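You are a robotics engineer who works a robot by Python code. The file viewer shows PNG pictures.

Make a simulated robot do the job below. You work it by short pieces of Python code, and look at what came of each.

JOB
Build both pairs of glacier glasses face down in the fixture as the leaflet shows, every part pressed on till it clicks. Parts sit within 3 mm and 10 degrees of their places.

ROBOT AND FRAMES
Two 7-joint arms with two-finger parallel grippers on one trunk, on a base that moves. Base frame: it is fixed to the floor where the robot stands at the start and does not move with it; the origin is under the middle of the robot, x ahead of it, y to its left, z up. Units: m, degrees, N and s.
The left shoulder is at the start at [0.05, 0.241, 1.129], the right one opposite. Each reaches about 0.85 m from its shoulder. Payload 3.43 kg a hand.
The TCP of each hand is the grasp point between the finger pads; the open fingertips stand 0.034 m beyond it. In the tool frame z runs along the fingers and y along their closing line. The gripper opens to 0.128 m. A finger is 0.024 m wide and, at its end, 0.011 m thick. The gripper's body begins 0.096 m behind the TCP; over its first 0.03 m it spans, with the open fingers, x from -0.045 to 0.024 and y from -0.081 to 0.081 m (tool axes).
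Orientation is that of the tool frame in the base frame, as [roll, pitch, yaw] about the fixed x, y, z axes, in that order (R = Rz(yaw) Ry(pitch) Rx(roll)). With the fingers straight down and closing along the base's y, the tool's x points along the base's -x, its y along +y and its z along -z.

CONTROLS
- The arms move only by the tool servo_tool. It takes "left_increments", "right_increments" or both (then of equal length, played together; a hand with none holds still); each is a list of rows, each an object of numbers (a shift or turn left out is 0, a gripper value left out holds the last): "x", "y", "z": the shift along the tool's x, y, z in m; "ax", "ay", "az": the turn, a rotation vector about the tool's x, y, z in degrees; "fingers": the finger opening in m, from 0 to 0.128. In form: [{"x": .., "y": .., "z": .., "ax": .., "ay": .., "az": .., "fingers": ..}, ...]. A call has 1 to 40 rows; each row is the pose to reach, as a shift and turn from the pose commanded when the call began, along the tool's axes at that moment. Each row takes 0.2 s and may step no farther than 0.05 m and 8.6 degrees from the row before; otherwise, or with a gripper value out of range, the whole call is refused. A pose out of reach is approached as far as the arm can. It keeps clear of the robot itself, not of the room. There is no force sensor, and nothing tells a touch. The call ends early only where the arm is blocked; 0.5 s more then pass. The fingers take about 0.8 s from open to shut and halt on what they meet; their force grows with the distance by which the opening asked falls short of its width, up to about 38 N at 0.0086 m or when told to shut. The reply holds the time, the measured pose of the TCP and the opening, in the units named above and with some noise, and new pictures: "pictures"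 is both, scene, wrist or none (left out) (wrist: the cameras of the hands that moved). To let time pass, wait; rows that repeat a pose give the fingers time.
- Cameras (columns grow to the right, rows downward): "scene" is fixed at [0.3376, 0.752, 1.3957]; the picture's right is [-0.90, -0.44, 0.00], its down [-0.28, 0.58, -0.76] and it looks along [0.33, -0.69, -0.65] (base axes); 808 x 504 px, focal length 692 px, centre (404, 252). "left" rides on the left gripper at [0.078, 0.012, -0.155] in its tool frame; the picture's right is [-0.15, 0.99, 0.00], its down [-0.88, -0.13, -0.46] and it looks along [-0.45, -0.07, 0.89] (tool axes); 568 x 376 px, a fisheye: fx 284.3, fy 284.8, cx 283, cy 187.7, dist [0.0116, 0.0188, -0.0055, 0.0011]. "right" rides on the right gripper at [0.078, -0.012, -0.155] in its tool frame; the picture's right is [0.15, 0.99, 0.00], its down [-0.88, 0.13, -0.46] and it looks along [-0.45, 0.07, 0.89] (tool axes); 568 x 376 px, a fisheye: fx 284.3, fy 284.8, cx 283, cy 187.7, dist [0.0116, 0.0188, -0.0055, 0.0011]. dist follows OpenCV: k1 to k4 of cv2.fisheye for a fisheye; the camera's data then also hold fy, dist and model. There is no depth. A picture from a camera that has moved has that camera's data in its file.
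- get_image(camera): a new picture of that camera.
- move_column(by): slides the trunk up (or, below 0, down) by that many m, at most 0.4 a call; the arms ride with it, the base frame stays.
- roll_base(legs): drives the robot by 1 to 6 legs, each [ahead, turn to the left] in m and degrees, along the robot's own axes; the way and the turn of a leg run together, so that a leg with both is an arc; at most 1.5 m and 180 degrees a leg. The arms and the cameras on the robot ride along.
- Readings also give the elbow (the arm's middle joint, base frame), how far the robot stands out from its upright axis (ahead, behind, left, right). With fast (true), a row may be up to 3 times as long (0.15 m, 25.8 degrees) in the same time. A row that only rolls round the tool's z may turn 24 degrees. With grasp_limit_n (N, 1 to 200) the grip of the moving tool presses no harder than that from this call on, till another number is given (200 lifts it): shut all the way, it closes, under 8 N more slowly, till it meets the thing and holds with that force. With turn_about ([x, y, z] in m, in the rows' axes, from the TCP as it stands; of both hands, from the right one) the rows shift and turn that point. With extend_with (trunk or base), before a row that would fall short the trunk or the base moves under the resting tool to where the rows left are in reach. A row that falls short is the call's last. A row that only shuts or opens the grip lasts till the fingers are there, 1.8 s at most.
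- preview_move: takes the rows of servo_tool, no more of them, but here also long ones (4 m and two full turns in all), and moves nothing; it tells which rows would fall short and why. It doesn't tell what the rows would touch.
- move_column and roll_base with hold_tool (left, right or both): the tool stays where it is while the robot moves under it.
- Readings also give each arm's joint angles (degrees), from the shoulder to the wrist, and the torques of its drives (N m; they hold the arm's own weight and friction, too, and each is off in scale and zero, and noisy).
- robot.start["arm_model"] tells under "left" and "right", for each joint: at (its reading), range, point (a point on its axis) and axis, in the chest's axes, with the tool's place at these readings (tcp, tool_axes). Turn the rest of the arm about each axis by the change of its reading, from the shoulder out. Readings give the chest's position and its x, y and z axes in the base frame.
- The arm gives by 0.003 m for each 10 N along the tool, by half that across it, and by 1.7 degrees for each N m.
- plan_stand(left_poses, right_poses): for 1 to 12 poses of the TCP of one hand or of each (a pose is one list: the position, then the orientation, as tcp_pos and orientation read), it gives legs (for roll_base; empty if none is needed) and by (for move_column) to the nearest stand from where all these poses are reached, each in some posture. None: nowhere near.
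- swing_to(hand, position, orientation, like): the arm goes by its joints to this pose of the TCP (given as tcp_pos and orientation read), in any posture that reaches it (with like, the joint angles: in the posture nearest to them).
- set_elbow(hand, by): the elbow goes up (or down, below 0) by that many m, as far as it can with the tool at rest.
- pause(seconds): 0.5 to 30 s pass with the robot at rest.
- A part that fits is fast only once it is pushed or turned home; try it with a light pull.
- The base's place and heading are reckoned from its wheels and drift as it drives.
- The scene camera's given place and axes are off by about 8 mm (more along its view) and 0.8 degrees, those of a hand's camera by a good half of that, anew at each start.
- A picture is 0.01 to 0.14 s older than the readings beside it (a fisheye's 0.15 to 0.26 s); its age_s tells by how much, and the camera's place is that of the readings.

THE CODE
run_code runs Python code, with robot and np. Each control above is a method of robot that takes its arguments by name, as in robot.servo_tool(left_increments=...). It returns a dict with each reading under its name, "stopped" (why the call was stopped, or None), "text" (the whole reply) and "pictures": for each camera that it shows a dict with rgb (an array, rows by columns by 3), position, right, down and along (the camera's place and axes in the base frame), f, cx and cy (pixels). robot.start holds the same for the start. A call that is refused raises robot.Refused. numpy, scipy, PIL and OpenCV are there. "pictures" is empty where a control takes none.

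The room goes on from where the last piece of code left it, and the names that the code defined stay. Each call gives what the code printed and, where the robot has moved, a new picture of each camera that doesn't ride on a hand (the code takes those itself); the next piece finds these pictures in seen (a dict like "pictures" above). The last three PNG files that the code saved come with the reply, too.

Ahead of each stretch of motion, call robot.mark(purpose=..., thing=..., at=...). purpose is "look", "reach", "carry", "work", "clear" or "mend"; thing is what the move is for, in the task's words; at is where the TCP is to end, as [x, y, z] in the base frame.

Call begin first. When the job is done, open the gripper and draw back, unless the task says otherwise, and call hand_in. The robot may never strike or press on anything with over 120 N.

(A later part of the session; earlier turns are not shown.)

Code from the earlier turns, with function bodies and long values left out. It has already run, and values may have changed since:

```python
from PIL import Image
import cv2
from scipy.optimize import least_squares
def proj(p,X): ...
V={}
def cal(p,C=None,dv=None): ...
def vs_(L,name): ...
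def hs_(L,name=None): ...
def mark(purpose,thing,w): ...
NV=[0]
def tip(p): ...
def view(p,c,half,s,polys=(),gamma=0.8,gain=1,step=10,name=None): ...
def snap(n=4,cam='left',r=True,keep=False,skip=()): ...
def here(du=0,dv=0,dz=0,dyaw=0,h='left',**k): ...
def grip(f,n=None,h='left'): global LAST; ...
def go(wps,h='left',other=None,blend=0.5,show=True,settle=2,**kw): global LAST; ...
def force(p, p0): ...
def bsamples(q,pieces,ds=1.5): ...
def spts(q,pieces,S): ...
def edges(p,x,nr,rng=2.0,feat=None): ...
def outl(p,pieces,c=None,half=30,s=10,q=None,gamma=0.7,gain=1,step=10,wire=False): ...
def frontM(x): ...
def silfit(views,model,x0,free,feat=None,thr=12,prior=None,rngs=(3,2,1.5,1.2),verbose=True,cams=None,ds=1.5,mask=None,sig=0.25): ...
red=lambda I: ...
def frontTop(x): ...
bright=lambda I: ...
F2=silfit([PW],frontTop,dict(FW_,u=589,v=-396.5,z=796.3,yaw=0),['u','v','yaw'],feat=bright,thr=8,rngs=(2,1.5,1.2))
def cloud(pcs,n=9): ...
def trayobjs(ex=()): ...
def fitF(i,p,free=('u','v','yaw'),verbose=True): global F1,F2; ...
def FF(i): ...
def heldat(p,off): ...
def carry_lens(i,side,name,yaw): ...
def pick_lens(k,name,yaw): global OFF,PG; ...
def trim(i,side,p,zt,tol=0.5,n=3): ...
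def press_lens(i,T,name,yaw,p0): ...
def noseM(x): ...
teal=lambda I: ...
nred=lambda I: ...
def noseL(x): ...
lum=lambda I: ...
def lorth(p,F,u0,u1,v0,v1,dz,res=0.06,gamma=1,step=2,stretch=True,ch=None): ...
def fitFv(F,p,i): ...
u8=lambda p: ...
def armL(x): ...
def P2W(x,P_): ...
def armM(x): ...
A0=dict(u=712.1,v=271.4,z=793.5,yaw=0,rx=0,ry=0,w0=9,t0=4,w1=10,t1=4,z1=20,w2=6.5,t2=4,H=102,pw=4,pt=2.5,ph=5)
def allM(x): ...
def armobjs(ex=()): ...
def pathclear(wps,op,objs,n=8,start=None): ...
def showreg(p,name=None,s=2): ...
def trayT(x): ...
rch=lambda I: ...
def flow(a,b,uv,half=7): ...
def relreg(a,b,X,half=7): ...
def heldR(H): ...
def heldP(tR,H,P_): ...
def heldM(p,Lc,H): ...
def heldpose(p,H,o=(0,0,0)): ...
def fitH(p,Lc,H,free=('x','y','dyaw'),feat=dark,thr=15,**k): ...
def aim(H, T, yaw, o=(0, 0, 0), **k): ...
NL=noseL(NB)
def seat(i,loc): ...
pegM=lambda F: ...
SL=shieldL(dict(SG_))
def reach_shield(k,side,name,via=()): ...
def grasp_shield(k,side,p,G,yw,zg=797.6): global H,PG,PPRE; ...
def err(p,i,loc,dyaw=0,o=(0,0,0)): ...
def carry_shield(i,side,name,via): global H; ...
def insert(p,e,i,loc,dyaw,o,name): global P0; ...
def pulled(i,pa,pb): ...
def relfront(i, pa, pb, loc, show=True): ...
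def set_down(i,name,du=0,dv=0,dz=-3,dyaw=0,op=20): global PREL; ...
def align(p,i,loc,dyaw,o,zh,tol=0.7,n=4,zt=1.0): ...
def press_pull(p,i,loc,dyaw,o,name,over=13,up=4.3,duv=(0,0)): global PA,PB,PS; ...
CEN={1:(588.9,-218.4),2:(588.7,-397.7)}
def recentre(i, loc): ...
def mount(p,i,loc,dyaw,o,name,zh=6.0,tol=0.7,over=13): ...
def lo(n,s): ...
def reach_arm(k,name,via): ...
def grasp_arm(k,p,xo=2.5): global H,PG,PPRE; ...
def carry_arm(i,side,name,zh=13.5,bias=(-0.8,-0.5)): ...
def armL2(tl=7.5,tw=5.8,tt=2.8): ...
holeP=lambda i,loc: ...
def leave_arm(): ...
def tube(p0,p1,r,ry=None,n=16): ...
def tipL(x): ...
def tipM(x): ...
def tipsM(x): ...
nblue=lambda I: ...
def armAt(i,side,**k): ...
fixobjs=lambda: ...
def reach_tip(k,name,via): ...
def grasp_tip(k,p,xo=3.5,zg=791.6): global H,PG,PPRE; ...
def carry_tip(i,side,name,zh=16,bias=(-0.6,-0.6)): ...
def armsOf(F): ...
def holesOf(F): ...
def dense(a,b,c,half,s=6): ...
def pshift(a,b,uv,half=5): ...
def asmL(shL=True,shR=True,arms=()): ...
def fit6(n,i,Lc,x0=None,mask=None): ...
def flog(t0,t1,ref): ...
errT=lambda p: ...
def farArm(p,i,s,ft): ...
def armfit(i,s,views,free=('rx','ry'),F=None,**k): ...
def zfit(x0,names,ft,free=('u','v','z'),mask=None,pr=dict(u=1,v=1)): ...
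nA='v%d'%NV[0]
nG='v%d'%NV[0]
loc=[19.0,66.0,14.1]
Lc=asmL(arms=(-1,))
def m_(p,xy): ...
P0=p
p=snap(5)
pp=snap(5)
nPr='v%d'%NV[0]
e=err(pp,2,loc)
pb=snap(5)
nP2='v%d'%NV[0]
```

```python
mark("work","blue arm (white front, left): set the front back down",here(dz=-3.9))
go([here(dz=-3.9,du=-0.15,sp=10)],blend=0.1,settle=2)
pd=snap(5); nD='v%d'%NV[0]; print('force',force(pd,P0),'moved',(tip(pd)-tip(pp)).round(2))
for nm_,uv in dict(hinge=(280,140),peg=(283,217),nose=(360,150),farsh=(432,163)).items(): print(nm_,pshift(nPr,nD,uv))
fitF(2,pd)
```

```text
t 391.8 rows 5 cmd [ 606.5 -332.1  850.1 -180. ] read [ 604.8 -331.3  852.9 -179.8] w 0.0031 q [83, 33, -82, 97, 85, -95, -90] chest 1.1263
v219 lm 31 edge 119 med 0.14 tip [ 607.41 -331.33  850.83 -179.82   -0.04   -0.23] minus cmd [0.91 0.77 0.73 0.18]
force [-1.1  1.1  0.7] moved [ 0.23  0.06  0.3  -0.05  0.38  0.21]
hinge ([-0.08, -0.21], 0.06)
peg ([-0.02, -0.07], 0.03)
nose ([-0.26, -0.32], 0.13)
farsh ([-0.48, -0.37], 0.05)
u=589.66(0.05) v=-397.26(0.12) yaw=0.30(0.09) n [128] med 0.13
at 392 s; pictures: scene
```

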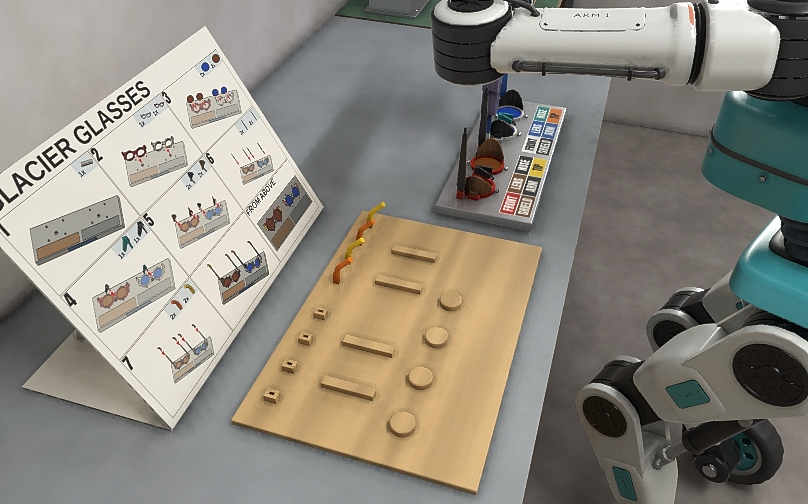

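```python
mark("clear","blue arm (white front, left)",here())
grip(18,200); PREL=p=snap(5); nR='v%d'%NV[0]; fitF(2,p)
for nm_,uv in dict(hinge=(280,140),nose=(360,150),farsh=(432,163)).items(): print(nm_,pshift(nD,nR,uv))
print('peg vs. first look',pshift(nA,nR,(283,215)),'hinge',pshift(nA,nR,(280,140)))
for i in range(60,204):
    q=V.get('v%d'%i)
    if q is None or 'w' not in q: continue
    t_=tip(q); print(i,'t%.0f'%q.get('t',0) if 't' in q else '','w%.1f'%q['w'],t_[:4].round(1).tolist(),'d',(t_[:3]-q['cmd'][:3]).round(1).tolist())
```

```text
w44.3 [590.3, -429.7, 803.8, -49.8] d [0.1, -0.5, -0.2]
67  w44.3 [589.5, -429.9, 802.8, -49.8] d [0.0, -0.6, -0.8]
68  w58.4 [589.3, -430.0, 802.8, -49.9] d [-0.2, -0.7, -0.8]
69  w0.1 [589.5, -429.3, 800.7, -49.8] d [0.2, 0.4, 13.2]
71  w34.2 [678.3, 268.8, 803.0, -143.4] d [-1.4, 0.3, 1.0]
72  w34.2 [679.7, 267.8, 786.1, -143.5] d [0.1, -0.6, -2.3]
73  w24.9 [679.7, 268.0, 788.4, -143.5] d [0.1, -0.4, -2.2]
74  w25.0 [589.5, -220.8, 818.3, -89.9] d [1.5, -0.9, 2.7]
75  w25.0 [588.2, -220.4, 812.9, -89.9] d [0.9, -1.5, 3.0]
76  w25.0 [589.1, -219.3, 812.1, -89.9] d [1.3, -1.1, 3.5]
77  w25.0 [588.1, -219.2, 805.8, -89.9] d [0.4, -0.7, 3.8]
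78  w25.0 [588.1, -219.2, 806.0, -89.9] d [0.4, -0.7, 16.9]
79  w25.0 [588.4, -219.0, 806.3, -89.9] d [0.8, -0.5, 2.2]
80  w25.0 [588.1, -219.1, 809.2, -89.9] d [0.5, -0.7, 2.7]
81  w33.8 [588.9, -218.0, 802.3, -89.9] d [0.9, 0.0, 1.5]
82  w33.8 [613.1, 271.6, 803.0, -70.7] d [-0.4, -0.6, 0.0]
83  w30.8 [613.6, 271.9, 789.6, -70.7] d [0.1, -0.3, 0.4]
84  w24.8 [613.5, 271.7, 789.6, -70.7] d [0.0, -0.5, 0.4]
85  w24.8 [588.1, -394.6, 816.6, -89.0] d [0.1, 1.9, 1.1]
86  w24.8 [588.4, -396.0, 813.2, -89.0] d [-0.3, 2.6, 1.6]
87  w24.8 [588.9, -397.4, 812.1, -89.0] d [-0.3, 2.0, 1.5]
88  w24.8 [589.1, -398.3, 806.6, -89.0] d [-0.3, 1.0, 2.1]
89  w24.8 [589.4, -398.2, 805.7, -89.0] d [0.1, 1.1, 14.2]
90  w24.8 [590.0, -397.7, 810.2, -89.1] d [0.6, 1.6, 1.7]
91  w34.0 [588.0, -398.2, 804.6, -89.1] d [-0.3, 1.3, 0.9]
92  w19.8 [503.0, 215.7, 806.7, 0.4] d [0.4, -0.9, -1.3]
93  w13.9 [502.0, 217.1, 797.7, 0.3] d [-0.5, 0.5, 0.1]
94  w4.7 [502.1, 217.1, 797.8, 0.3] d [-0.5, 0.5, 0.2]
95  w4.7 [589.5, -453.7, 825.7, -1.6] d [1.6, 0.6, 1.9]
96  w4.7 [587.7, -455.1, 821.2, -1.6] d [1.4, -0.3, 1.8]
97  w4.7 [588.1, -453.4, 821.2, -1.6] d [1.7, 1.0, 2.1]
98  w4.7 [587.5, -454.7, 821.1, -1.6] d [1.2, 0.4, 2.4]
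99  w4.7 [586.9, -455.9, 815.0, -1.6] d [0.6, -1.0, 3.1]
100  w4.7 [586.9, -456.1, 814.9, -1.6] d [0.5, -1.1, 16.1]
101  w4.4 [586.7, -453.9, 816.7, -1.6] d [0.0, 0.3, 0.6]
102  w19.6 [588.6, -453.4, 814.0, -0.7] d [1.2, 1.1, 1.0]
103  w19.6 [542.5, 243.0, 807.1, 125.1] d [-0.9, -1.2, -0.9]
104  w13.6 [542.6, 244.0, 797.5, 125.1] d [-0.8, -0.2, -0.1]
105  w4.9 [543.3, 243.7, 797.8, 125.2] d [-0.1, -0.5, 0.2]
106  w4.5 [590.4, -339.2, 824.2, -0.5] d [0.9, 1.2, 0.4]
107  w4.5 [589.3, -340.7, 821.9, -0.5] d [0.6, 0.8, 1.0]
108  w4.5 [588.7, -341.4, 814.8, -0.5] d [-0.1, -0.1, 1.5]
109  w4.5 [589.0, -341.4, 814.4, -0.6] d [0.2, -0.1, 14.1]
110  w4.5 [589.8, -341.0, 818.6, -0.6] d [1.0, 0.3, 0.9]
111  w19.5 [589.1, -340.6, 813.3, -0.5] d [0.7, 0.4, 0.7]
112  w19.5 [503.9, 142.8, 807.7, -0.1] d [1.3, 0.9, -0.3]
113  w13.5 [500.9, 140.5, 798.3, -0.1] d [-1.7, -1.4, 0.7]
114  w4.4 [500.9, 140.4, 798.5, -0.1] d [-1.7, -1.4, 0.9]
115  w4.4 [589.8, -275.1, 824.4, -2.8] d [1.9, 0.5, -0.1]
116  w4.4 [587.6, -274.6, 822.9, -2.8] d [1.2, 1.3, 0.9]
117  w4.3 [586.8, -274.8, 821.3, -2.8] d [0.1, 1.6, 0.7]
118  w4.3 [587.8, -275.6, 820.3, -2.8] d [0.1, 1.6, 0.0]
119  w4.3 [588.4, -276.4, 815.8, -2.8] d [0.6, 0.8, 0.8]
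120  w4.3 [588.1, -276.2, 814.6, -2.9] d [0.2, 1.0, 12.7]
121  w4.3 [588.7, -275.8, 818.9, -2.8] d [0.9, 1.4, -0.3]
122  w19.7 [587.3, -276.1, 813.9, -2.8] d [0.2, 0.5, -0.1]
123  w18.7 [667.4, 183.8, 808.7, 109.6] d [-0.5, 0.3, -0.3]
124  w13.6 [667.7, 183.3, 797.4, 109.6] d [-0.3, -0.4, -0.8]
125  w4.9 [667.5, 183.4, 797.4, 109.6] d [-0.4, -0.2, -0.8]
126  w4.5 [587.9, -163.2, 823.5, -0.0] d [0.4, 0.4, 0.6]
127  w4.5 [588.6, -162.9, 820.5, 0.0] d [0.7, 0.5, 0.2]
128  w4.5 [589.1, -163.4, 814.6, 0.0] d [1.3, 0.0, 0.9]
129  w4.5 [589.0, -163.2, 813.6, 0.0] d [1.2, 0.2, 12.9]
130  w4.5 [589.1, -162.2, 817.2, -0.0] d [1.3, 1.3, -0.0]
131  w19.6 [589.7, -163.4, 813.7, -0.0] d [2.0, -0.2, 1.1]
132  w19.6 [701.0, 136.6, 833.6, -0.0] d [-1.2, 0.0, -0.9]
133  w10.3 [715.6, 137.1, 836.0, -0.0] d [0.9, 0.6, 1.0]
134  w3.0 [715.9, 136.9, 835.5, -0.1] d [1.2, 0.3, 0.5]
135  w3.0 [612.0, -463.4, 864.5, 0.5] d [0.5, 0.4, -0.1]
136  w3.0 [611.5, -463.1, 861.0, 0.5] d [-0.3, -0.1, 1.2]
137  w3.0 [611.5, -463.1, 860.1, 0.5] d [-1.1, -0.2, 1.9]
138  w3.0 [612.6, -462.6, 858.1, 0.5] d [-0.4, 0.1, 1.1]
139  w3.0 [612.2, -462.4, 851.9, 0.5] d [-0.6, 0.6, 2.4]
140  w3.0 [612.6, -463.0, 850.7, 0.4] d [-0.3, 0.0, 14.3]
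141  w3.0 [612.0, -462.5, 854.1, 0.5] d [-0.8, 0.5, 1.0]
142  w20.2 [612.4, -462.8, 850.5, 0.5] d [-0.2, 0.7, 1.7]
143  w20.2 [700.0, 226.0, 831.8, 0.0] d [-2.2, -0.5, -2.7]
144  w11.1 [714.9, 225.0, 835.9, -0.0] d [0.2, -1.3, 0.9]
145  w11.1 [716.4, 226.7, 836.1, -0.0] d [1.7, -0.6, 1.1]
146  w3.0 [716.5, 226.6, 836.0, -0.0] d [1.8, -0.7, 1.0]
147  w3.0 [612.0, -330.2, 865.6, 0.5] d [0.8, 1.3, 1.7]
148  w3.0 [612.3, -331.1, 857.6, 0.5] d [1.3, 0.8, 0.2]
149  w3.0 [611.6, -331.9, 852.4, 0.5] d [0.8, -0.3, 1.7]
150  w3.0 [611.9, -331.5, 851.1, 0.5] d [1.1, 0.0, 13.4]
151  w3.0 [610.1, -330.3, 854.8, 0.5] d [-0.7, 1.3, 0.4]
152  w20.3 [613.3, -330.1, 849.4, 0.4] d [1.5, 1.7, -0.4]
153  w20.3 [701.2, 181.8, 833.4, -0.1] d [-1.0, 0.3, -1.1]
154  w11.0 [713.4, 181.0, 836.2, -0.1] d [-1.3, -0.7, 1.2]
155  w2.9 [713.8, 181.2, 836.1, -0.1] d [-0.9, -0.4, 1.1]
156  w2.9 [609.9, -286.6, 864.1, -0.1] d [0.6, 0.1, 1.1]
157  w2.9 [610.0, -286.8, 859.1, -0.1] d [0.5, -0.6, 0.9]
158  w2.9 [609.6, -285.8, 859.1, -0.2] d [0.1, 0.1, 1.3]
159  w2.9 [610.2, -286.4, 851.9, -0.1] d [0.4, -0.4, 2.1]
160  w2.9 [610.2, -286.6, 851.3, -0.1] d [0.5, -0.6, 14.6]
161  w2.9 [610.9, -285.9, 854.9, -0.0] d [1.1, 0.1, 1.6]
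162  w17.1 [609.7, -285.7, 851.1, -0.2] d [1.1, -0.8, 2.3]
163  w17.1 [700.4, 272.2, 831.6, -0.1] d [-1.8, 0.6, -2.9]
164  w11.3 [714.6, 271.5, 836.0, -0.2] d [-0.1, -1.0, 1.0]
165  w3.1 [714.7, 271.5, 836.0, -0.2] d [-0.0, -1.0, 1.0]
166  w3.0 [612.6, -152.5, 863.6, -0.2] d [1.4, 1.7, 1.4]
167  w3.0 [612.2, -154.9, 858.4, -0.2] d [1.6, 0.5, 0.6]
168  w3.0 [610.9, -154.1, 857.9, -0.2] d [0.6, 0.8, -0.2]
169  w3.0 [612.1, -153.8, 859.0, -0.1] d [1.3, 1.1, 0.1]
170  w3.0 [611.9, -154.8, 852.7, -0.2] d [1.4, 0.3, 1.9]
171  w3.0 [612.0, -154.4, 851.4, -0.2] d [1.5, 0.6, 13.6]
172  w3.0 [612.2, -155.0, 854.5, -0.2] d [1.7, -0.0, 0.1]
173  w3.0 [610.7, -152.9, 852.7, -0.1] d [1.7, -0.4, 2.3]
174  w18.3 [610.5, -153.1, 850.8, -0.6] d [1.5, -0.7, 1.9]
175  w18.3 [712.4, -11.5, 801.0, -179.9] d [-1.8, 0.3, -2.0]
176  w13.0 [714.4, -11.1, 792.1, -179.9] d [1.1, 0.5, 0.5]
177  w6.2 [714.6, -11.4, 791.8, -179.9] d [1.3, 0.3, 0.2]
178  w6.2 [605.0, -463.3, 927.7, -179.9] d [-0.4, -0.0, -0.0]
179  w6.2 [714.8, -13.1, 808.6, -179.9] d [-0.2, -1.4, 0.7]
180  w6.2 [715.5, -12.1, 803.4, -180.0] d [0.6, -1.5, 0.8]
181  w6.2 [715.2, -10.9, 802.4, -179.9] d [0.8, -0.5, 0.1]
182  w6.2 [715.1, -10.9, 802.4, -179.9] d [1.0, -0.1, 0.4]
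183  w6.2 [714.3, -11.5, 801.5, -180.0] d [0.5, -0.2, -0.1]
184  w6.2 [714.5, -11.4, 796.6, -179.9] d [0.6, 0.0, -0.0]
185  w18.3 [714.4, -11.4, 791.7, -179.9] d [0.5, 0.0, -0.7]
186  w18.3 [628.1, -286.0, 850.2, -179.9] d [-0.0, -0.8, -1.3]
187  w13.6 [605.1, -284.5, 853.0, -179.8] d [-0.4, 0.9, 1.2]
188  w3.1 [605.0, -284.3, 854.0, -179.8] d [-0.5, 1.1, 2.2]
189  w3.1 [604.9, -283.3, 857.1, -179.9] d [-0.6, 2.1, 2.1]
190  w3.1 [604.9, -283.2, 862.8, -179.8] d [-0.3, 2.5, 2.5]
191  w3.1 [604.2, -284.4, 859.1, -179.8] d [-1.0, 0.9, 2.4]
192  w3.1 [605.8, -283.0, 860.2, -179.8] d [0.0, 1.5, 2.6]
193  w3.1 [605.1, -283.1, 859.4, -179.8] d [-0.2, 1.6, 2.5]
194  w3.1 [605.5, -283.2, 854.4, -179.8] d [0.2, 1.4, 2.1]
195  w3.1 [605.4, -283.3, 853.8, -179.8] d [0.1, 1.4, 3.5]
196  w3.1 [605.3, -283.4, 852.7, -179.8] d [0.0, 1.2, 4.4]
197  w3.1 [605.3, -283.6, 852.4, -179.8] d [0.0, 1.0, 6.1]
198  w3.1 [605.3, -283.8, 852.4, -179.8] d [0.0, 0.9, 9.1]
199  w3.1 [605.3, -283.9, 852.3, -179.8] d [-0.0, 0.7, 12.5]
200  w3.1 [605.9, -285.8, 854.9, -179.8] d [0.6, 1.2, 2.1]
201  w3.1 [605.1, -286.1, 857.1, -179.8] d [-0.2, 0.6, 2.5]
202  w3.1 [605.6, -284.2, 853.2, -179.8] d [-0.0, 0.9, 2.3]
203  w18.2 [605.1, -284.2, 853.1, -179.8] d [-0.5, 0.9, 2.2]
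at 392 s; pictures: scene
```

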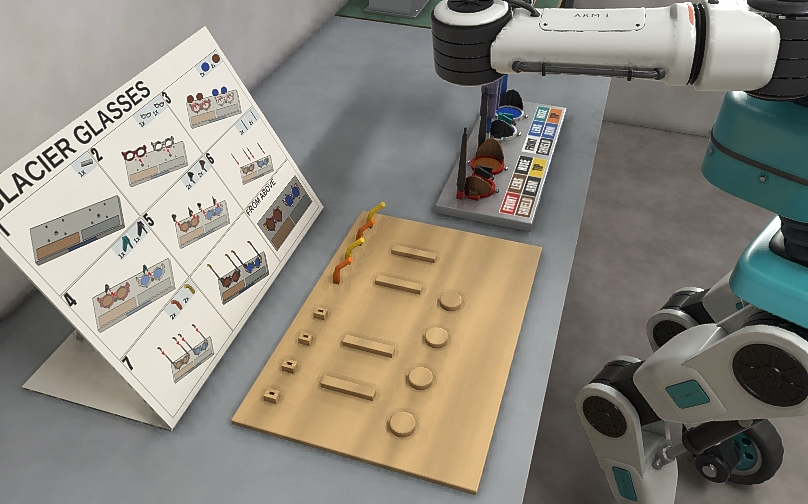

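```python
def ov(a,b,box_=(120,70,450,230),s=3):
    x0,y0,x1,y1=box_; g=[ (np.clip(V[n]['rgb'].astype(np.float32)/255,0,1)**0.6@np.float32([.299,.587,.114])*255)[y0:y1,x0:x1] for n in(a,b)]
    g[1]=g[1]*np.median(g[0])/np.median(g[1])
    d=np.clip(128+2.0*(g[1]-g[0]),0,255); im=np.clip(0.75*d+0.25*g[0],0,255).astype(np.uint8)
    im=cv2.cvtColor(cv2.resize(im,None,fx=s,fy=s,interpolation=cv2.INTER_CUBIC),cv2.COLOR_GRAY2RGB); cv2.putText(im,a+'-'+b,(5,20),0,0.7,(255,0,0),2); return im
prs=[('v140','v141'),('v150','v151'),('v160','v161'),('v171','v172'),('v199','v201'),('v217','v218')]
ims=[ov(a,b,(120,80,450,230),3)[:, :990] for a,b in prs]
Image.fromarray(np.vstack([np.hstack(ims[i:i+2]) for i in(0,2,4)])).save('a.png')
print(tip(PREL).round(2),F2['u'],F2['v'],F2['yaw'])
for nm_,uv in dict(hinge=(280,140),nose=(360,150),farsh=(432,163)).items(): print(nm_,pshift(nD,nR,uv))
print('peg vs. first look',pshift(nA,nR,(283,215)),'hinge',pshift(nA,nR,(280,140)))
```

```text
[ 607.31 -331.26  850.45 -179.83   -0.04   -0.23] 589.6876173919298 -396.8069484847795 0.26205544775661777
hinge ([0.1, 0.06], 0.04)
nose ([0.12, 0.07], 0.1)
farsh ([0.34, 0.1], 0.04)
peg vs. first look ([0.32, 0.28], 0.25) hinge ([0.45, 0.01], 0.08)
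at 392 s; pictures: a.png
```

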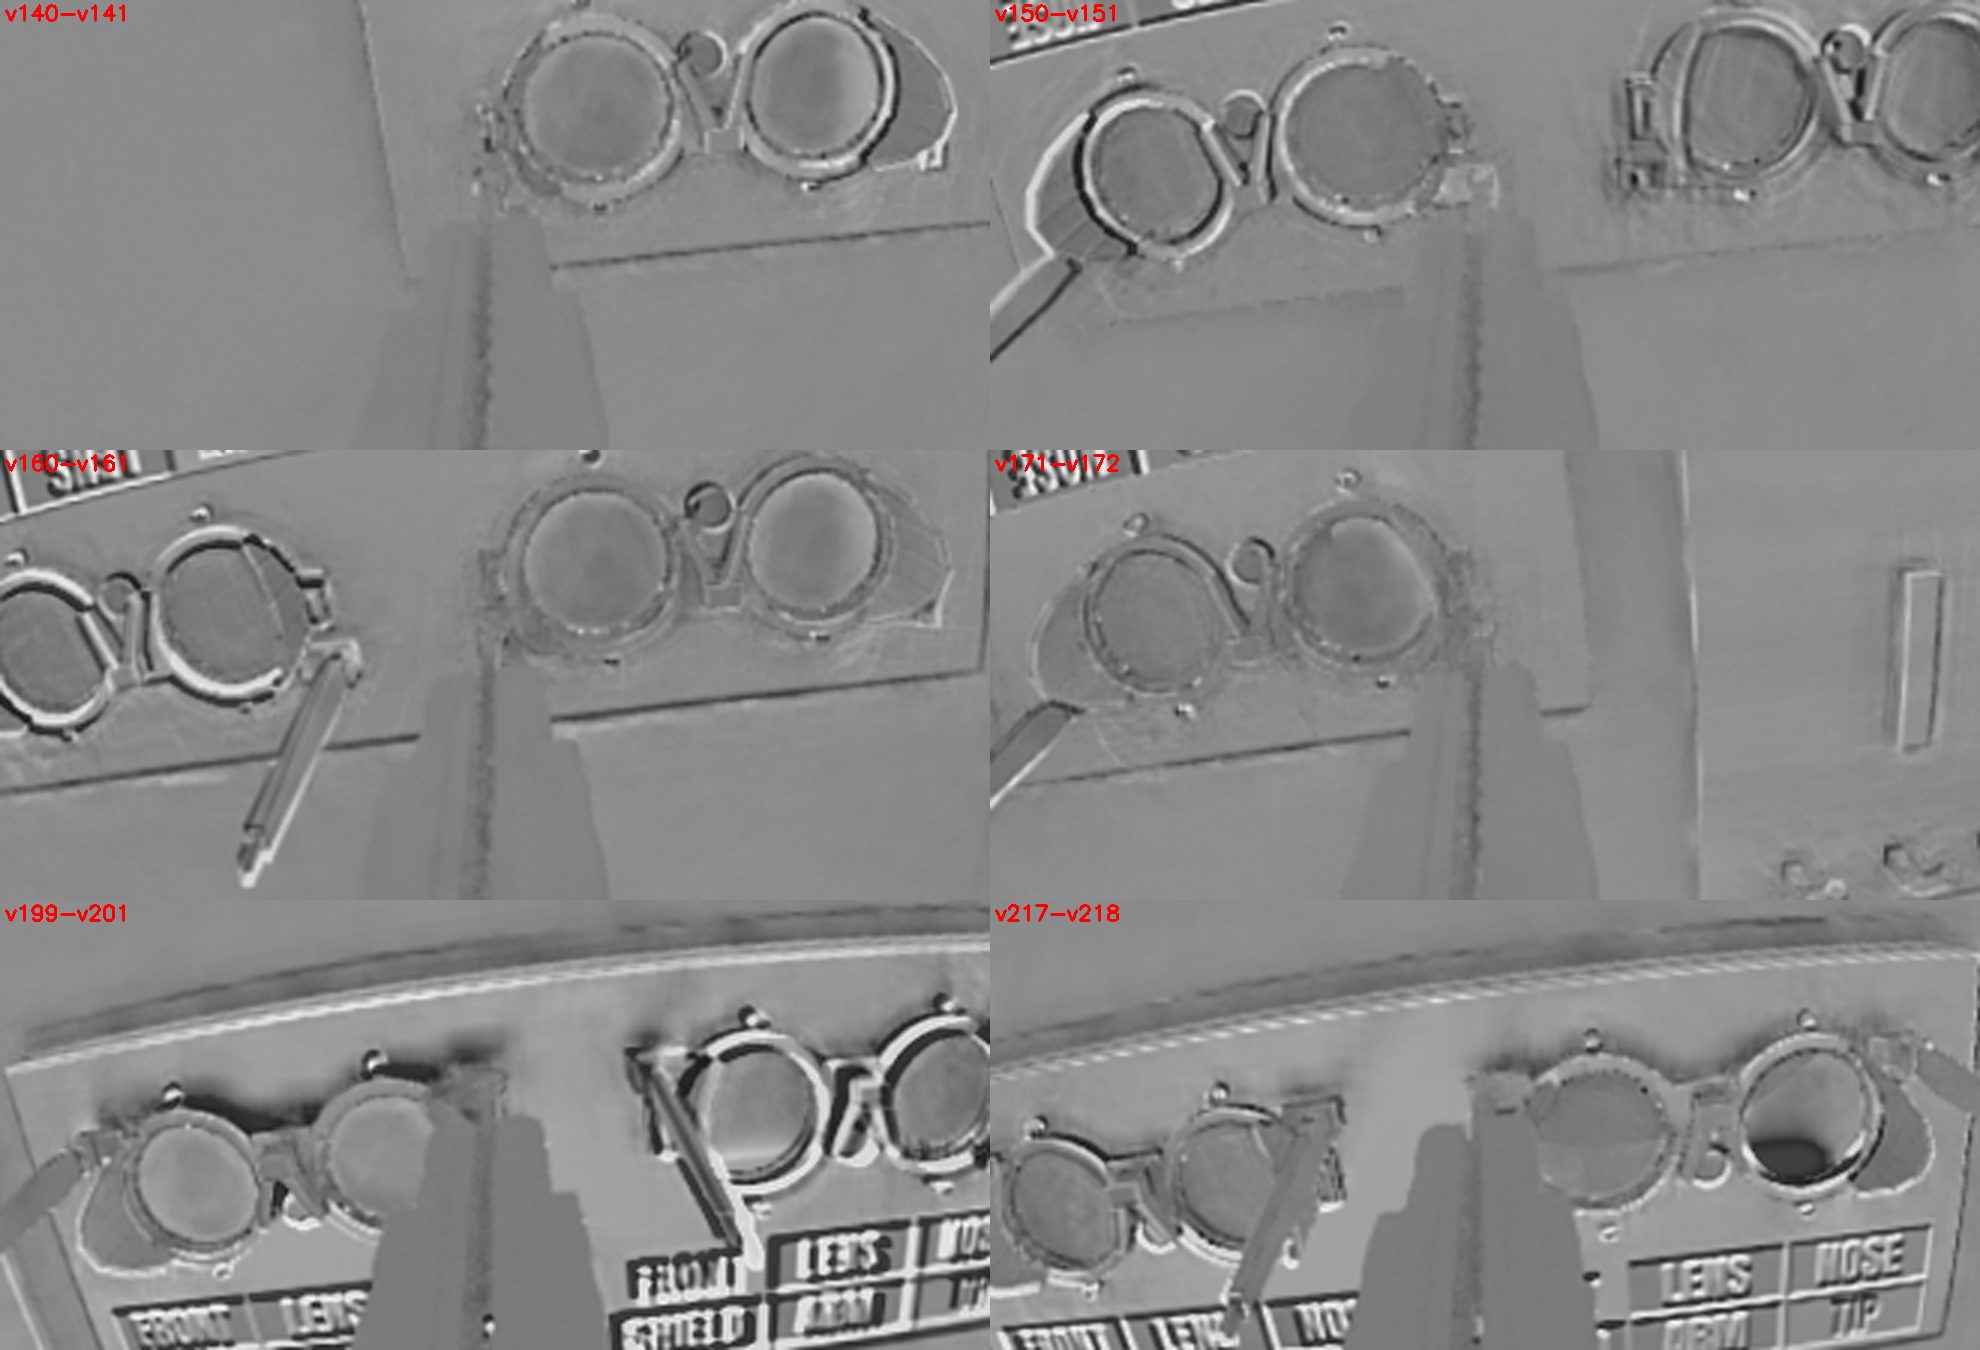

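```python
from scipy.ndimage import map_coordinates as mc
def relfit(a,b,i,Lc_,x0=None,verbose=True,excl=None):
    # dense photometric fit: rigid motion of the assembly (bench frame) between two pictures, using edge points of the model
    pa_,pb_=V[a],V[b]; qa,qb=cal(pa_),cal(pb_)
    x0=x0 or dict(u=CEN[i][0],v=CEN[i][1],z=796.3,yaw=0,rx=0,ry=0); M=lambda x:[P2W(x,P_) for P_ in Lc_]
    xa=silfit([pa_],M,x0,['u','v','yaw'],feat=None,thr=14,rngs=(4,3,2,1.5),ds=1.0,verbose=False)
    pcs=M(xa); S=bsamples(qa,pcs,1.0); xy=spts(qa,pcs,S); d,g=edges(pa_,xy,S[:,4:],1.5,None); ok=g>25
    S=S[ok]; xy=xy[ok]+S[:,4:]*d[ok,None]; n=S[:,4:]
    A,B=[cv2.GaussianBlur(np.clip(q['rgb'].astype(np.float32)/255,0,1)**0.7,(0,0),0.5) for q in(pa_,pb_)]
    ts=np.linspace(-2,2,9); prof=lambda I,c:np.stack([mc(I[...,k],[(c[:,1,None]+n[:,1,None]*ts),(c[:,0,None]+n[:,0,None]*ts)],order=1) for k in range(3)],-1)
    PA_=prof(A,xy); PA_-=PA_.mean(1,keepdims=True); base=spts(qa,pcs,S); keys=['u','v','z','yaw','rx','ry']
    def f(y):
        xx=dict(xa); 
        for k,e in zip(keys,y): xx[k]=xa[k]+e
        c=xy+spts(qb,M(xx),S)-base; PB_=prof(B,c); PB_-=PB_.mean(1,keepdims=True); return (PB_-PA_).ravel()
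    dh=tip(pb_)-tip(pa_)
    best=min((least_squares(f,[dh[0],dh[1],z0,0,0,0],loss='cauchy',f_scale=0.02,diff_step=None,x_scale=1,jac='3-point') for z0 in(0,dh[2])),key=lambda s:s.cost); y=best.x
    lift=[round(y[2]+np.radians(y[4])*v_,2) for v_ in(62,0,-62)]
    if verbose: print(a,b,'hand',dh[:3].round(2),'rot',dh[3:].round(2),'| front duv',y[:2].round(2),'yaw %.2f rx %.2f ry %.2f'%tuple(y[3:]),'lift L,mid,R',lift,'n',len(S),'at',round(xa['u'],1),round(xa['v'],1),round(xa['yaw'],1))
    return y
for a,b,i,Lc_ in [('v217','v218',2,asmL(arms=(-1,))),('v211','v212',2,asmL(arms=(-1,))),('v211','v213',2,asmL(arms=(-1,))),('v206','v207',2,asmL(arms=(-1,))),('v140','v141',2,asmL()),('v150','v151',2,asmL(arms=(-1,))),('v160','v161',1,asmL()),('v171','v172',1,asmL(arms=(-1,))),('v171','v173',1,asmL(arms=(-1,))),('v199','v201',1,asmL(arms=(1,))),('v199','v202',1,asmL(arms=(1,)))]:
    relfit(a,b,i,Lc_)
```

```text
v217 v218 hand [ 0.17 -0.09  2.43] rot [-0.06  0.4   0.26] | front duv [0.03 0.27] yaw -0.14 rx 0.84 ry -0.32 lift L,mid,R [np.float64(2.38), np.float64(1.48), np.float64(0.57)] n 490 at 588.4 -398.2 1.1
v211 v212 hand [-0.3  -0.21  2.53] rot [ 0.13 -0.06  0.18] | front duv [0.33 0.  ] yaw 0.16 rx 0.80 ry -0.64 lift L,mid,R [np.float64(2.33), np.float64(1.46), np.float64(0.6)] n 485 at 586.9 -398.3 1.1
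v211 v213 hand [-0.95 -0.42  4.66] rot [ 0.05 -0.01  0.14] | front duv [ 0.49 -0.01] yaw 0.67 rx 1.26 ry -1.22 lift L,mid,R [np.float64(1.83), np.float64(0.46), np.float64(-0.9)] n 485 at 586.9 -398.3 1.1
v206 v207 hand [-1.32 -0.62  3.53] rot [0.   0.02 0.01] | front duv [-1.09 -0.8 ] yaw -0.04 rx -0.01 ry 0.01 lift L,mid,R [np.float64(0.07), np.float64(0.09), np.float64(0.11)] n 504 at 588.1 -397.4 1.2
v140 v141 hand [-0.55  0.47  3.35] rot [ 0.05  0.01 -0.  ] | front duv [-0.55 -0.05] yaw -0.06 rx -1.67 ry -0.16 lift L,mid,R [np.float64(0.09), np.float64(1.9), np.float64(3.71)] n 395 at 589.7 -396.2 0.5
v150 v151 hand [-1.77  1.27  3.64] rot [ 0.04  0.19 -0.16] | front duv [-0.13  1.29] yaw 0.93 rx 0.81 ry -0.68 lift L,mid,R [np.float64(0.07), np.float64(-0.81), np.float64(-1.69)] n 574 at 589.6 -398.9 0.9
v160 v161 hand [0.61 0.74 3.6 ] rot [ 0.11 -0.04  0.19] | front duv [0.2  0.05] yaw 0.43 rx -1.11 ry -0.06 lift L,mid,R [np.float64(0.88), np.float64(2.08), np.float64(3.29)] n 401 at 590.3 -220.0 -0.5
v171 v172 hand [ 0.19 -0.61  3.09] rot [-0.07 -0.18 -0.27] | front duv [ 0.04 -0.03] yaw -0.15 rx 1.74 ry -0.54 lift L,mid,R [np.float64(2.96), np.float64(1.08), np.float64(-0.8)] n 529 at 590.0 -220.2 -0.7
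v171 v173 hand [-1.36  1.49  1.36] rot [ 0.04 -0.15  0.05] | front duv [-1.1   0.99] yaw -0.01 rx -0.77 ry 2.10 lift L,mid,R [np.float64(-1.33), np.float64(-0.5), np.float64(0.33)] n 529 at 590.0 -220.2 -0.7
v199 v201 hand [-0.21 -2.17  4.83] rot [ 0.    0.24 -0.13] | front duv [ 0.01 -2.69] yaw 0.11 rx -0.80 ry -0.22 lift L,mid,R [np.float64(2.84), np.float64(3.7), np.float64(4.56)] n 508 at 588.6 -217.0 -0.1
v199 v202 hand [ 0.31 -0.24  0.95] rot [ 0.    0.24 -0.14] | front duv [ 0.19 -0.47] yaw -0.12 rx -0.72 ry -0.15 lift L,mid,R [np.float64(-1.14), np.float64(-0.37), np.float64(0.41)] n 508 at 588.6 -217.0 -0.1
at 392 s; pictures: none, as the robot has not moved
```

```python
prs=[('v171','v172'),('v172','v173'),('v173','v174'),('v170','v173'),('v141','v142'),('v161','v162')]
ims=[ov(a,b,(120,80,450,230),3)[:, :990] for a,b in prs]
Image.fromarray(np.vstack([np.hstack(ims[i:i+2]) for i in(0,2,4)])).save('a.png')
ims=[view(V[n],(215,150),(80,45),6,gamma=0.6) for n in('v171','v172','v173','v174')]
Image.fromarray(np.vstack([np.hstack(ims[i:i+2]) for i in(0,2)])).save('b.png')
for a,b,i,Lc_ in [('v172','v173',1,asmL()),('v170','v173',1,asmL()),('v170','v171',1,asmL()),('v170','v172',1,asmL()),('v170','v174',1,asmL()),('v139','v141',2,asmL()),('v159','v161',1,asmL())]: relfit(a,b,i,Lc_)
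```

```text
v172 v173 hand [-1.55  2.1  -1.74] rot [0.11 0.02 0.32] | front duv [-0.96  1.19] yaw 0.67 rx -0.87 ry 0.43 lift L,mid,R [np.float64(-2.25), np.float64(-1.31), np.float64(-0.37)] n 364 at 590.0 -220.7 -1.5
v170 v173 hand [-1.27  1.84  0.02] rot [ 0.03 -0.14  0.15] | front duv [-1.    1.16] yaw 0.36 rx -0.00 ry 0.20 lift L,mid,R [np.float64(0.37), np.float64(0.37), np.float64(0.37)] n 361 at 589.7 -220.4 -1.2
v170 v171 hand [ 0.09  0.35 -1.34] rot [-0.    0.01  0.09] | front duv [-0.21  0.18] yaw -0.11 rx -0.33 ry 0.89 lift L,mid,R [np.float64(0.6), np.float64(0.96), np.float64(1.32)] n 361 at 589.7 -220.4 -1.2
v170 v172 hand [ 0.28 -0.26  1.76] rot [-0.08 -0.17 -0.18] | front duv [-0.05 -0.05] yaw -0.33 rx 0.73 ry -0.22 lift L,mid,R [np.float64(2.34), np.float64(1.55), np.float64(0.76)] n 361 at 589.7 -220.4 -1.2
v170 v174 hand [-1.43  1.71 -1.89] rot [-0.43 -0.04  0.11] | front duv [-0.92  1.15] yaw 0.28 rx 0.08 ry 0.13 lift L,mid,R [np.float64(0.14), np.float64(0.05), np.float64(-0.04)] n 361 at 589.7 -220.4 -1.2
v139 v141 hand [-0.19 -0.11  2.2 ] rot [-0.01 -0.07 -0.04] | front duv [-0.4  -0.06] yaw 0.01 rx -0.70 ry -0.22 lift L,mid,R [np.float64(1.55), np.float64(2.31), np.float64(3.07)] n 398 at 589.4 -396.4 0.8
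v159 v161 hand [0.7  0.54 3.01] rot [ 0.08 -0.07  0.12] | front duv [0.23 0.09] yaw 0.54 rx -0.08 ry -0.13 lift L,mid,R [np.float64(2.42), np.float64(2.51), np.float64(2.6)] n 387 at 590.1 -220.1 -0.3
at 392 s; pictures: a.png, b.png
```

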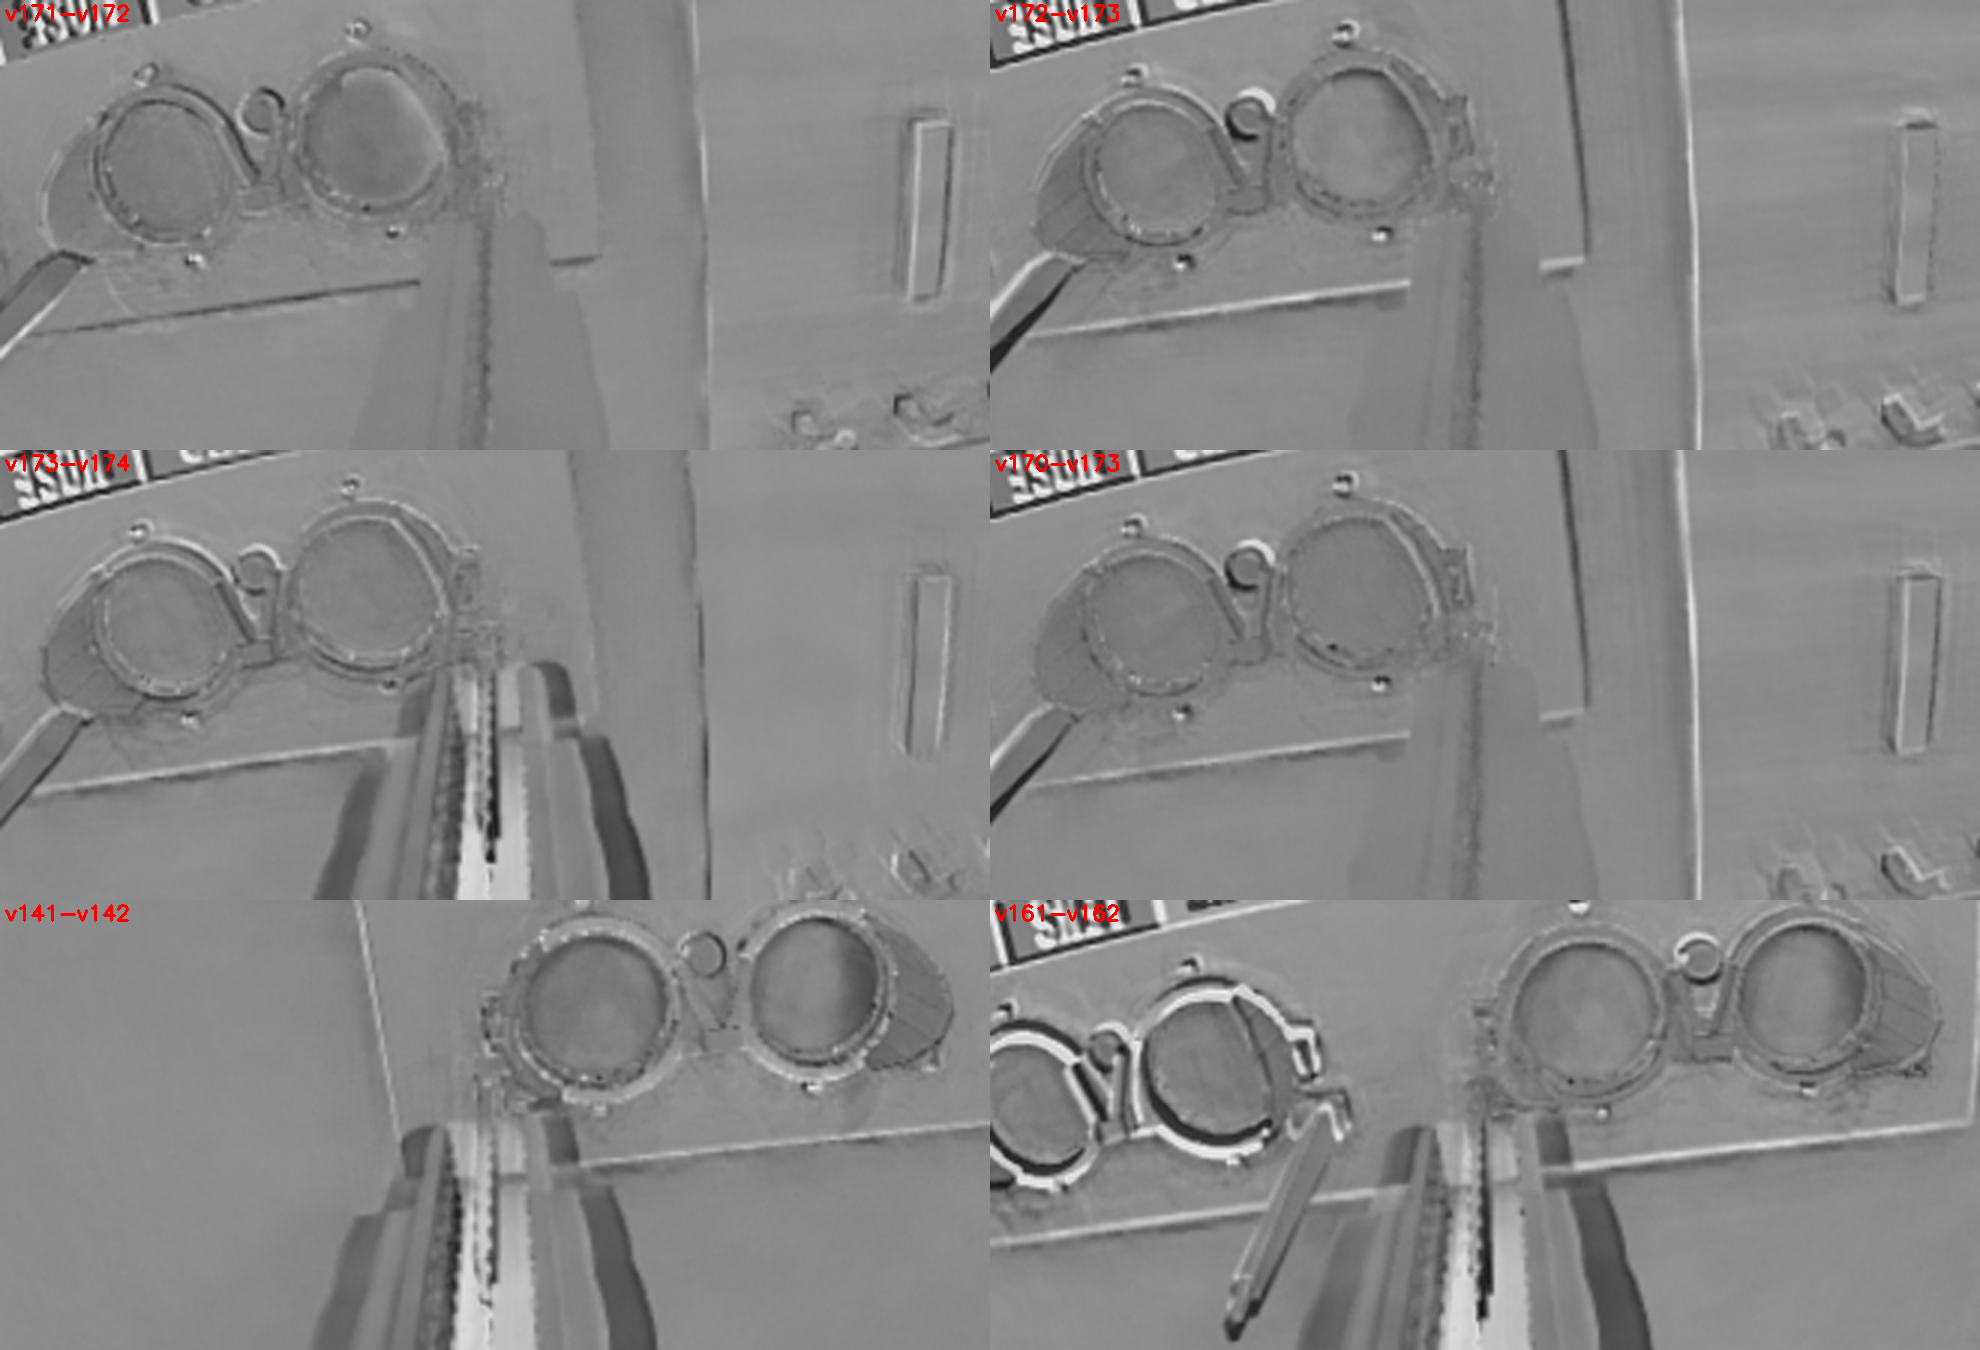

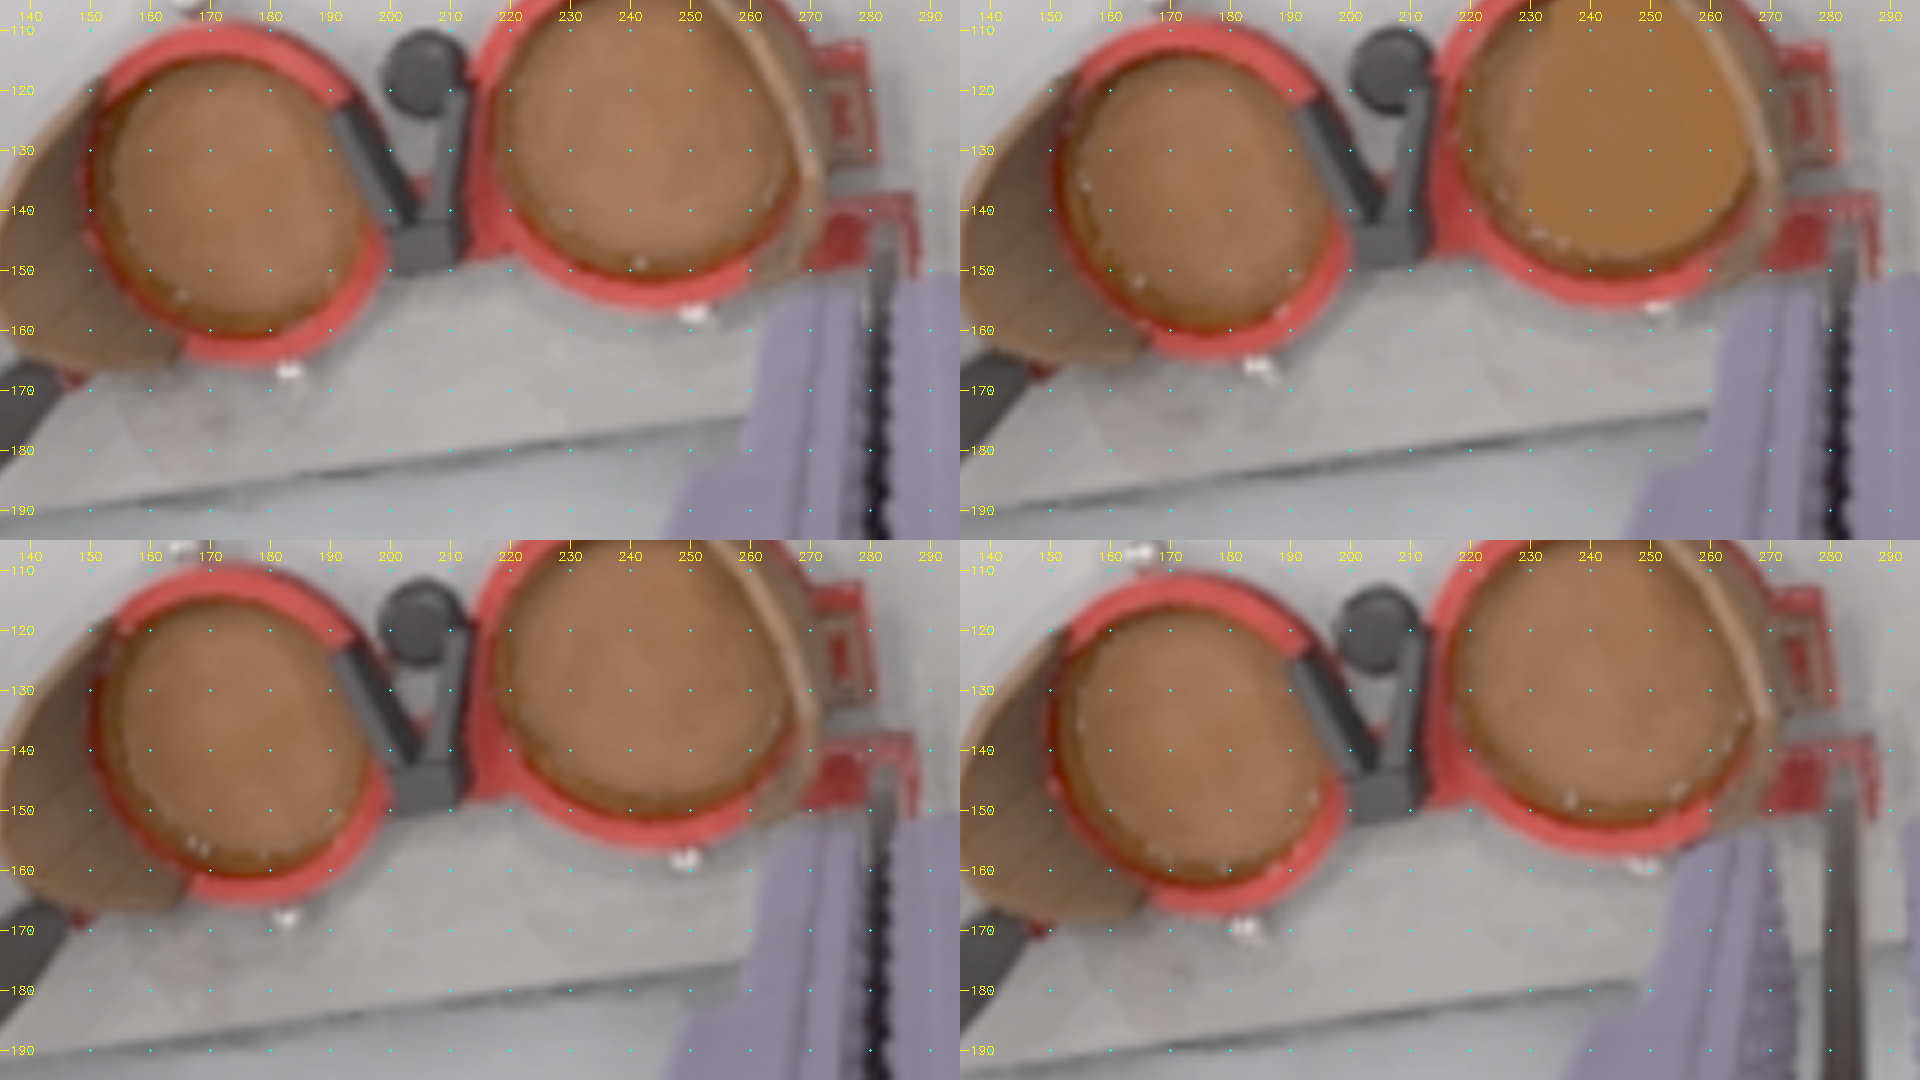

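```python
print(len(SL),[np.round(np.r_[P_.min(0),P_.max(0)],1).tolist() for P_ in SL]); print([np.round(np.r_[P_.min(0),P_.max(0)],1).tolist() for P_ in NL]); print(A0)
```

```text
8 [[-12.8, -22.7, 0.0, -5.6, -16.4, 18.3], [-7.2, -17.8, 0.0, -1.2, -10.4, 26.8], [-3.2, -11.4, 0.0, 1.1, -3.6, 31.3], [-1.1, -3.9, 0.0, 1.1, 3.9, 31.3], [-3.2, 3.6, 0.0, 1.1, 11.4, 31.3], [-7.2, 10.4, 0.0, -1.2, 17.8, 26.8], [-12.8, 16.4, 0.0, -5.6, 22.7, 18.3], [0.0, -5.9, 0.0, 6.7, 5.9, 7.1]]
[[-3.5, -4.8, 0.0, 3.5, 4.8, 11.7], [-21.8, -10.8, 0.0, -2.6, -1.7, 12.3], [-21.8, 1.7, 0.0, -2.6, 10.8, 12.3]]
{'u': 712.1, 'v': 271.4, 'z': 795.0472163451667, 'yaw': 0, 'rx': 0, 'ry': 0, 'w0': 8.606302673162858, 't0': 3.6, 'w1': 11.52205916093575, 't1': 3.6, 'z1': 18.902300269053672, 'w2': 5.882420497691582, 't2': 3.55, 'H': 94.87357660687461, 'pw': 3.3596163869970415, 'pt': 1.9561610801771485, 'ph': 10.013904109792616}
at 392 s; pictures: none, as the robot has not moved
```

```python
def shL(s): return [np.c_[-s*P_[:,1],s*(P_[:,0]+57.9),P_[:,2]+6.3] for P_ in SL]
def partz(n,i,part,s=0,show=False):
    p=V[n]; q=cal(p); F0=dict(FF(i),u=CEN[i][0],v=CEN[i][1],yaw=0)
    F=silfit([p],holesOf,F0,['u','v','yaw'],feat=(nred if i==2 else lambda I:-red(I)),thr=15,rngs=(4,3,2,1.2),ds=1,verbose=False)
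    Lp=shL(s)[:7] if part=='sh' else [P_+[8.8,0,6.3] for P_ in NL]
    M=lambda x:[P2W(dict(u=F['u'],v=F['v'],z=796.3+x['dz'],yaw=F['yaw']),P_) for P_ in Lp]
    base=proj(q,np.vstack([P2W(dict(u=F['u'],v=F['v'],z=796.3,yaw=F['yaw']),P_[P_[:,2]<7]) for P_ in Lp])); hb=cv2.convexHull(base.astype(np.float32))
    mask=lambda p,xy:np.array([cv2.pointPolygonTest(hb,tuple(map(float,x)),True)<-2.5 for x in xy])
    ft=teal if (part=='n' and i==2) else lum
    x=silfit([p],M,dict(dz=0.),['dz'],feat=ft,thr=12,rngs=(2.5,2,1.2),ds=0.7,verbose=False,mask=mask)
    if show: return outl(p,M(x),half=28,s=8,gamma=0.6)
    return round(x['dz'],2)
for lab_,i,s,ns in [('white R',2,-1,[147,148,149,152,156,159,162,205,208,214,216,220,187,203]),('white L',2,1,[135,136,138,139,142,156,159,187,203]),('red R',1,-1,[166,167,168,170,174,147,149,205,208,220]),('red L',1,1,[156,157,159,162,187,190,193,203])]:
    print(lab_,[(n,partz('v%d'%n,i,'sh',s)) for n in ns])
for lab_,i,ns in [('nose W',2,[135,139,142,147,149,152,156,159,205,208,220,187,203]),('nose R',1,[156,159,162,166,170,174,147,149,187,190,203,205,220])]:
    print(lab_,[(n,partz('v%d'%n,i,'n')) for n in ns])
hs_([partz('v149',2,'sh',-1,True),partz('v139',2,'sh',1,True),partz('v170',1,'sh',-1,True),partz('v159',1,'sh',1,True)],'a.png')
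hs_([partz('v220',2,'sh',-1,True),partz('v203',1,'sh',1,True),partz('v220',2,'n',0,True),partz('v203',1,'n',0,True)],'b.png')
```

```text
white R [(147, 1.41), (148, 1.63), (149, 1.21), (152, 0.71), (156, 0.72), (159, 0.85), (162, 0.97), (205, 0.77), (208, 0.4), (214, 0.59), (216, 0.48), (220, 0.42), (187, 0.39), (203, 0.42)]
white L [(135, 1.09), (136, 1.36), (138, 1.49), (139, 2.3), (142, 1.34), (156, 0.68), (159, 1.22), (187, 2.33), (203, 1.38)]
Traceback (most recent call last):
  File "code202", line 14, in <module>
    print(lab_,[(n,partz('v%d'%n,i,'sh',s)) for n in ns])
                   ~~~~~^^^^^^^^^^^^^^^^^^
  File "code202", line 10, in partz
    x=silfit([p],M,dict(dz=0.),['dz'],feat=ft,thr=12,rngs=(2.5,2,1.2),ds=0.7,verbose=False,mask=mask)
  File "code49", line 15, in silfit
    y=np.array([x[k] for k in free],float); r=f(y); J=np.array([(f(y+1e-3*e)-r)/1e-3 for e in np.eye(len(y))]).T; dy=np.zeros(len(y))
                                              ~^^^
  File "code49", line 14, in f
    return np.concatenate([((spts(q,pcs,D_[0])-D_[1])*D_[0][:,4:]).sum(1)/sig for q,D_ in zip(qs,D) if D_])
           ~~~~~~~~~~~~~~^^^^^^^^^^^^^^^^^^^^^^^^^^^^^^^^^^^^^^^^^^^^^^^^^^^^^^^^^^^^^^^^^^^^^^^^^^^^^^^^^^
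ValueError: need at least one array to concatenate
at 392 s; pictures: none, as the robot has not moved
```

```python
def partv(n,i,s,sc=14,half=(30,32),fit=True):
    p=V[n]; F0=dict(FF(i),u=CEN[i][0],v=CEN[i][1],yaw=0)
    F=silfit([p],frontM if i==1 else frontTop,F0,['u','v','yaw'],feat=red if i==1 else bright,thr=25 if i==1 else 8,rngs=(4,3,2,1.2),verbose=False)
    pcs=[P2W(dict(u=F['u'],v=F['v'],z=796.3,yaw=F['yaw']),P_) for P_ in shL(s)]
    return outl(p,pcs,half=half,s=sc,gamma=0.55)
hs_([partv('v149',2,-1),partv('v170',1,-1)],'a.png')
hs_([partv('v139',2,1),partv('v159',1,1)],'b.png')
hs_([partv('v220',2,-1),partv('v203',1,1)],'c.png')
```

```text
at 392 s; pictures: a.png, b.png, c.png
```

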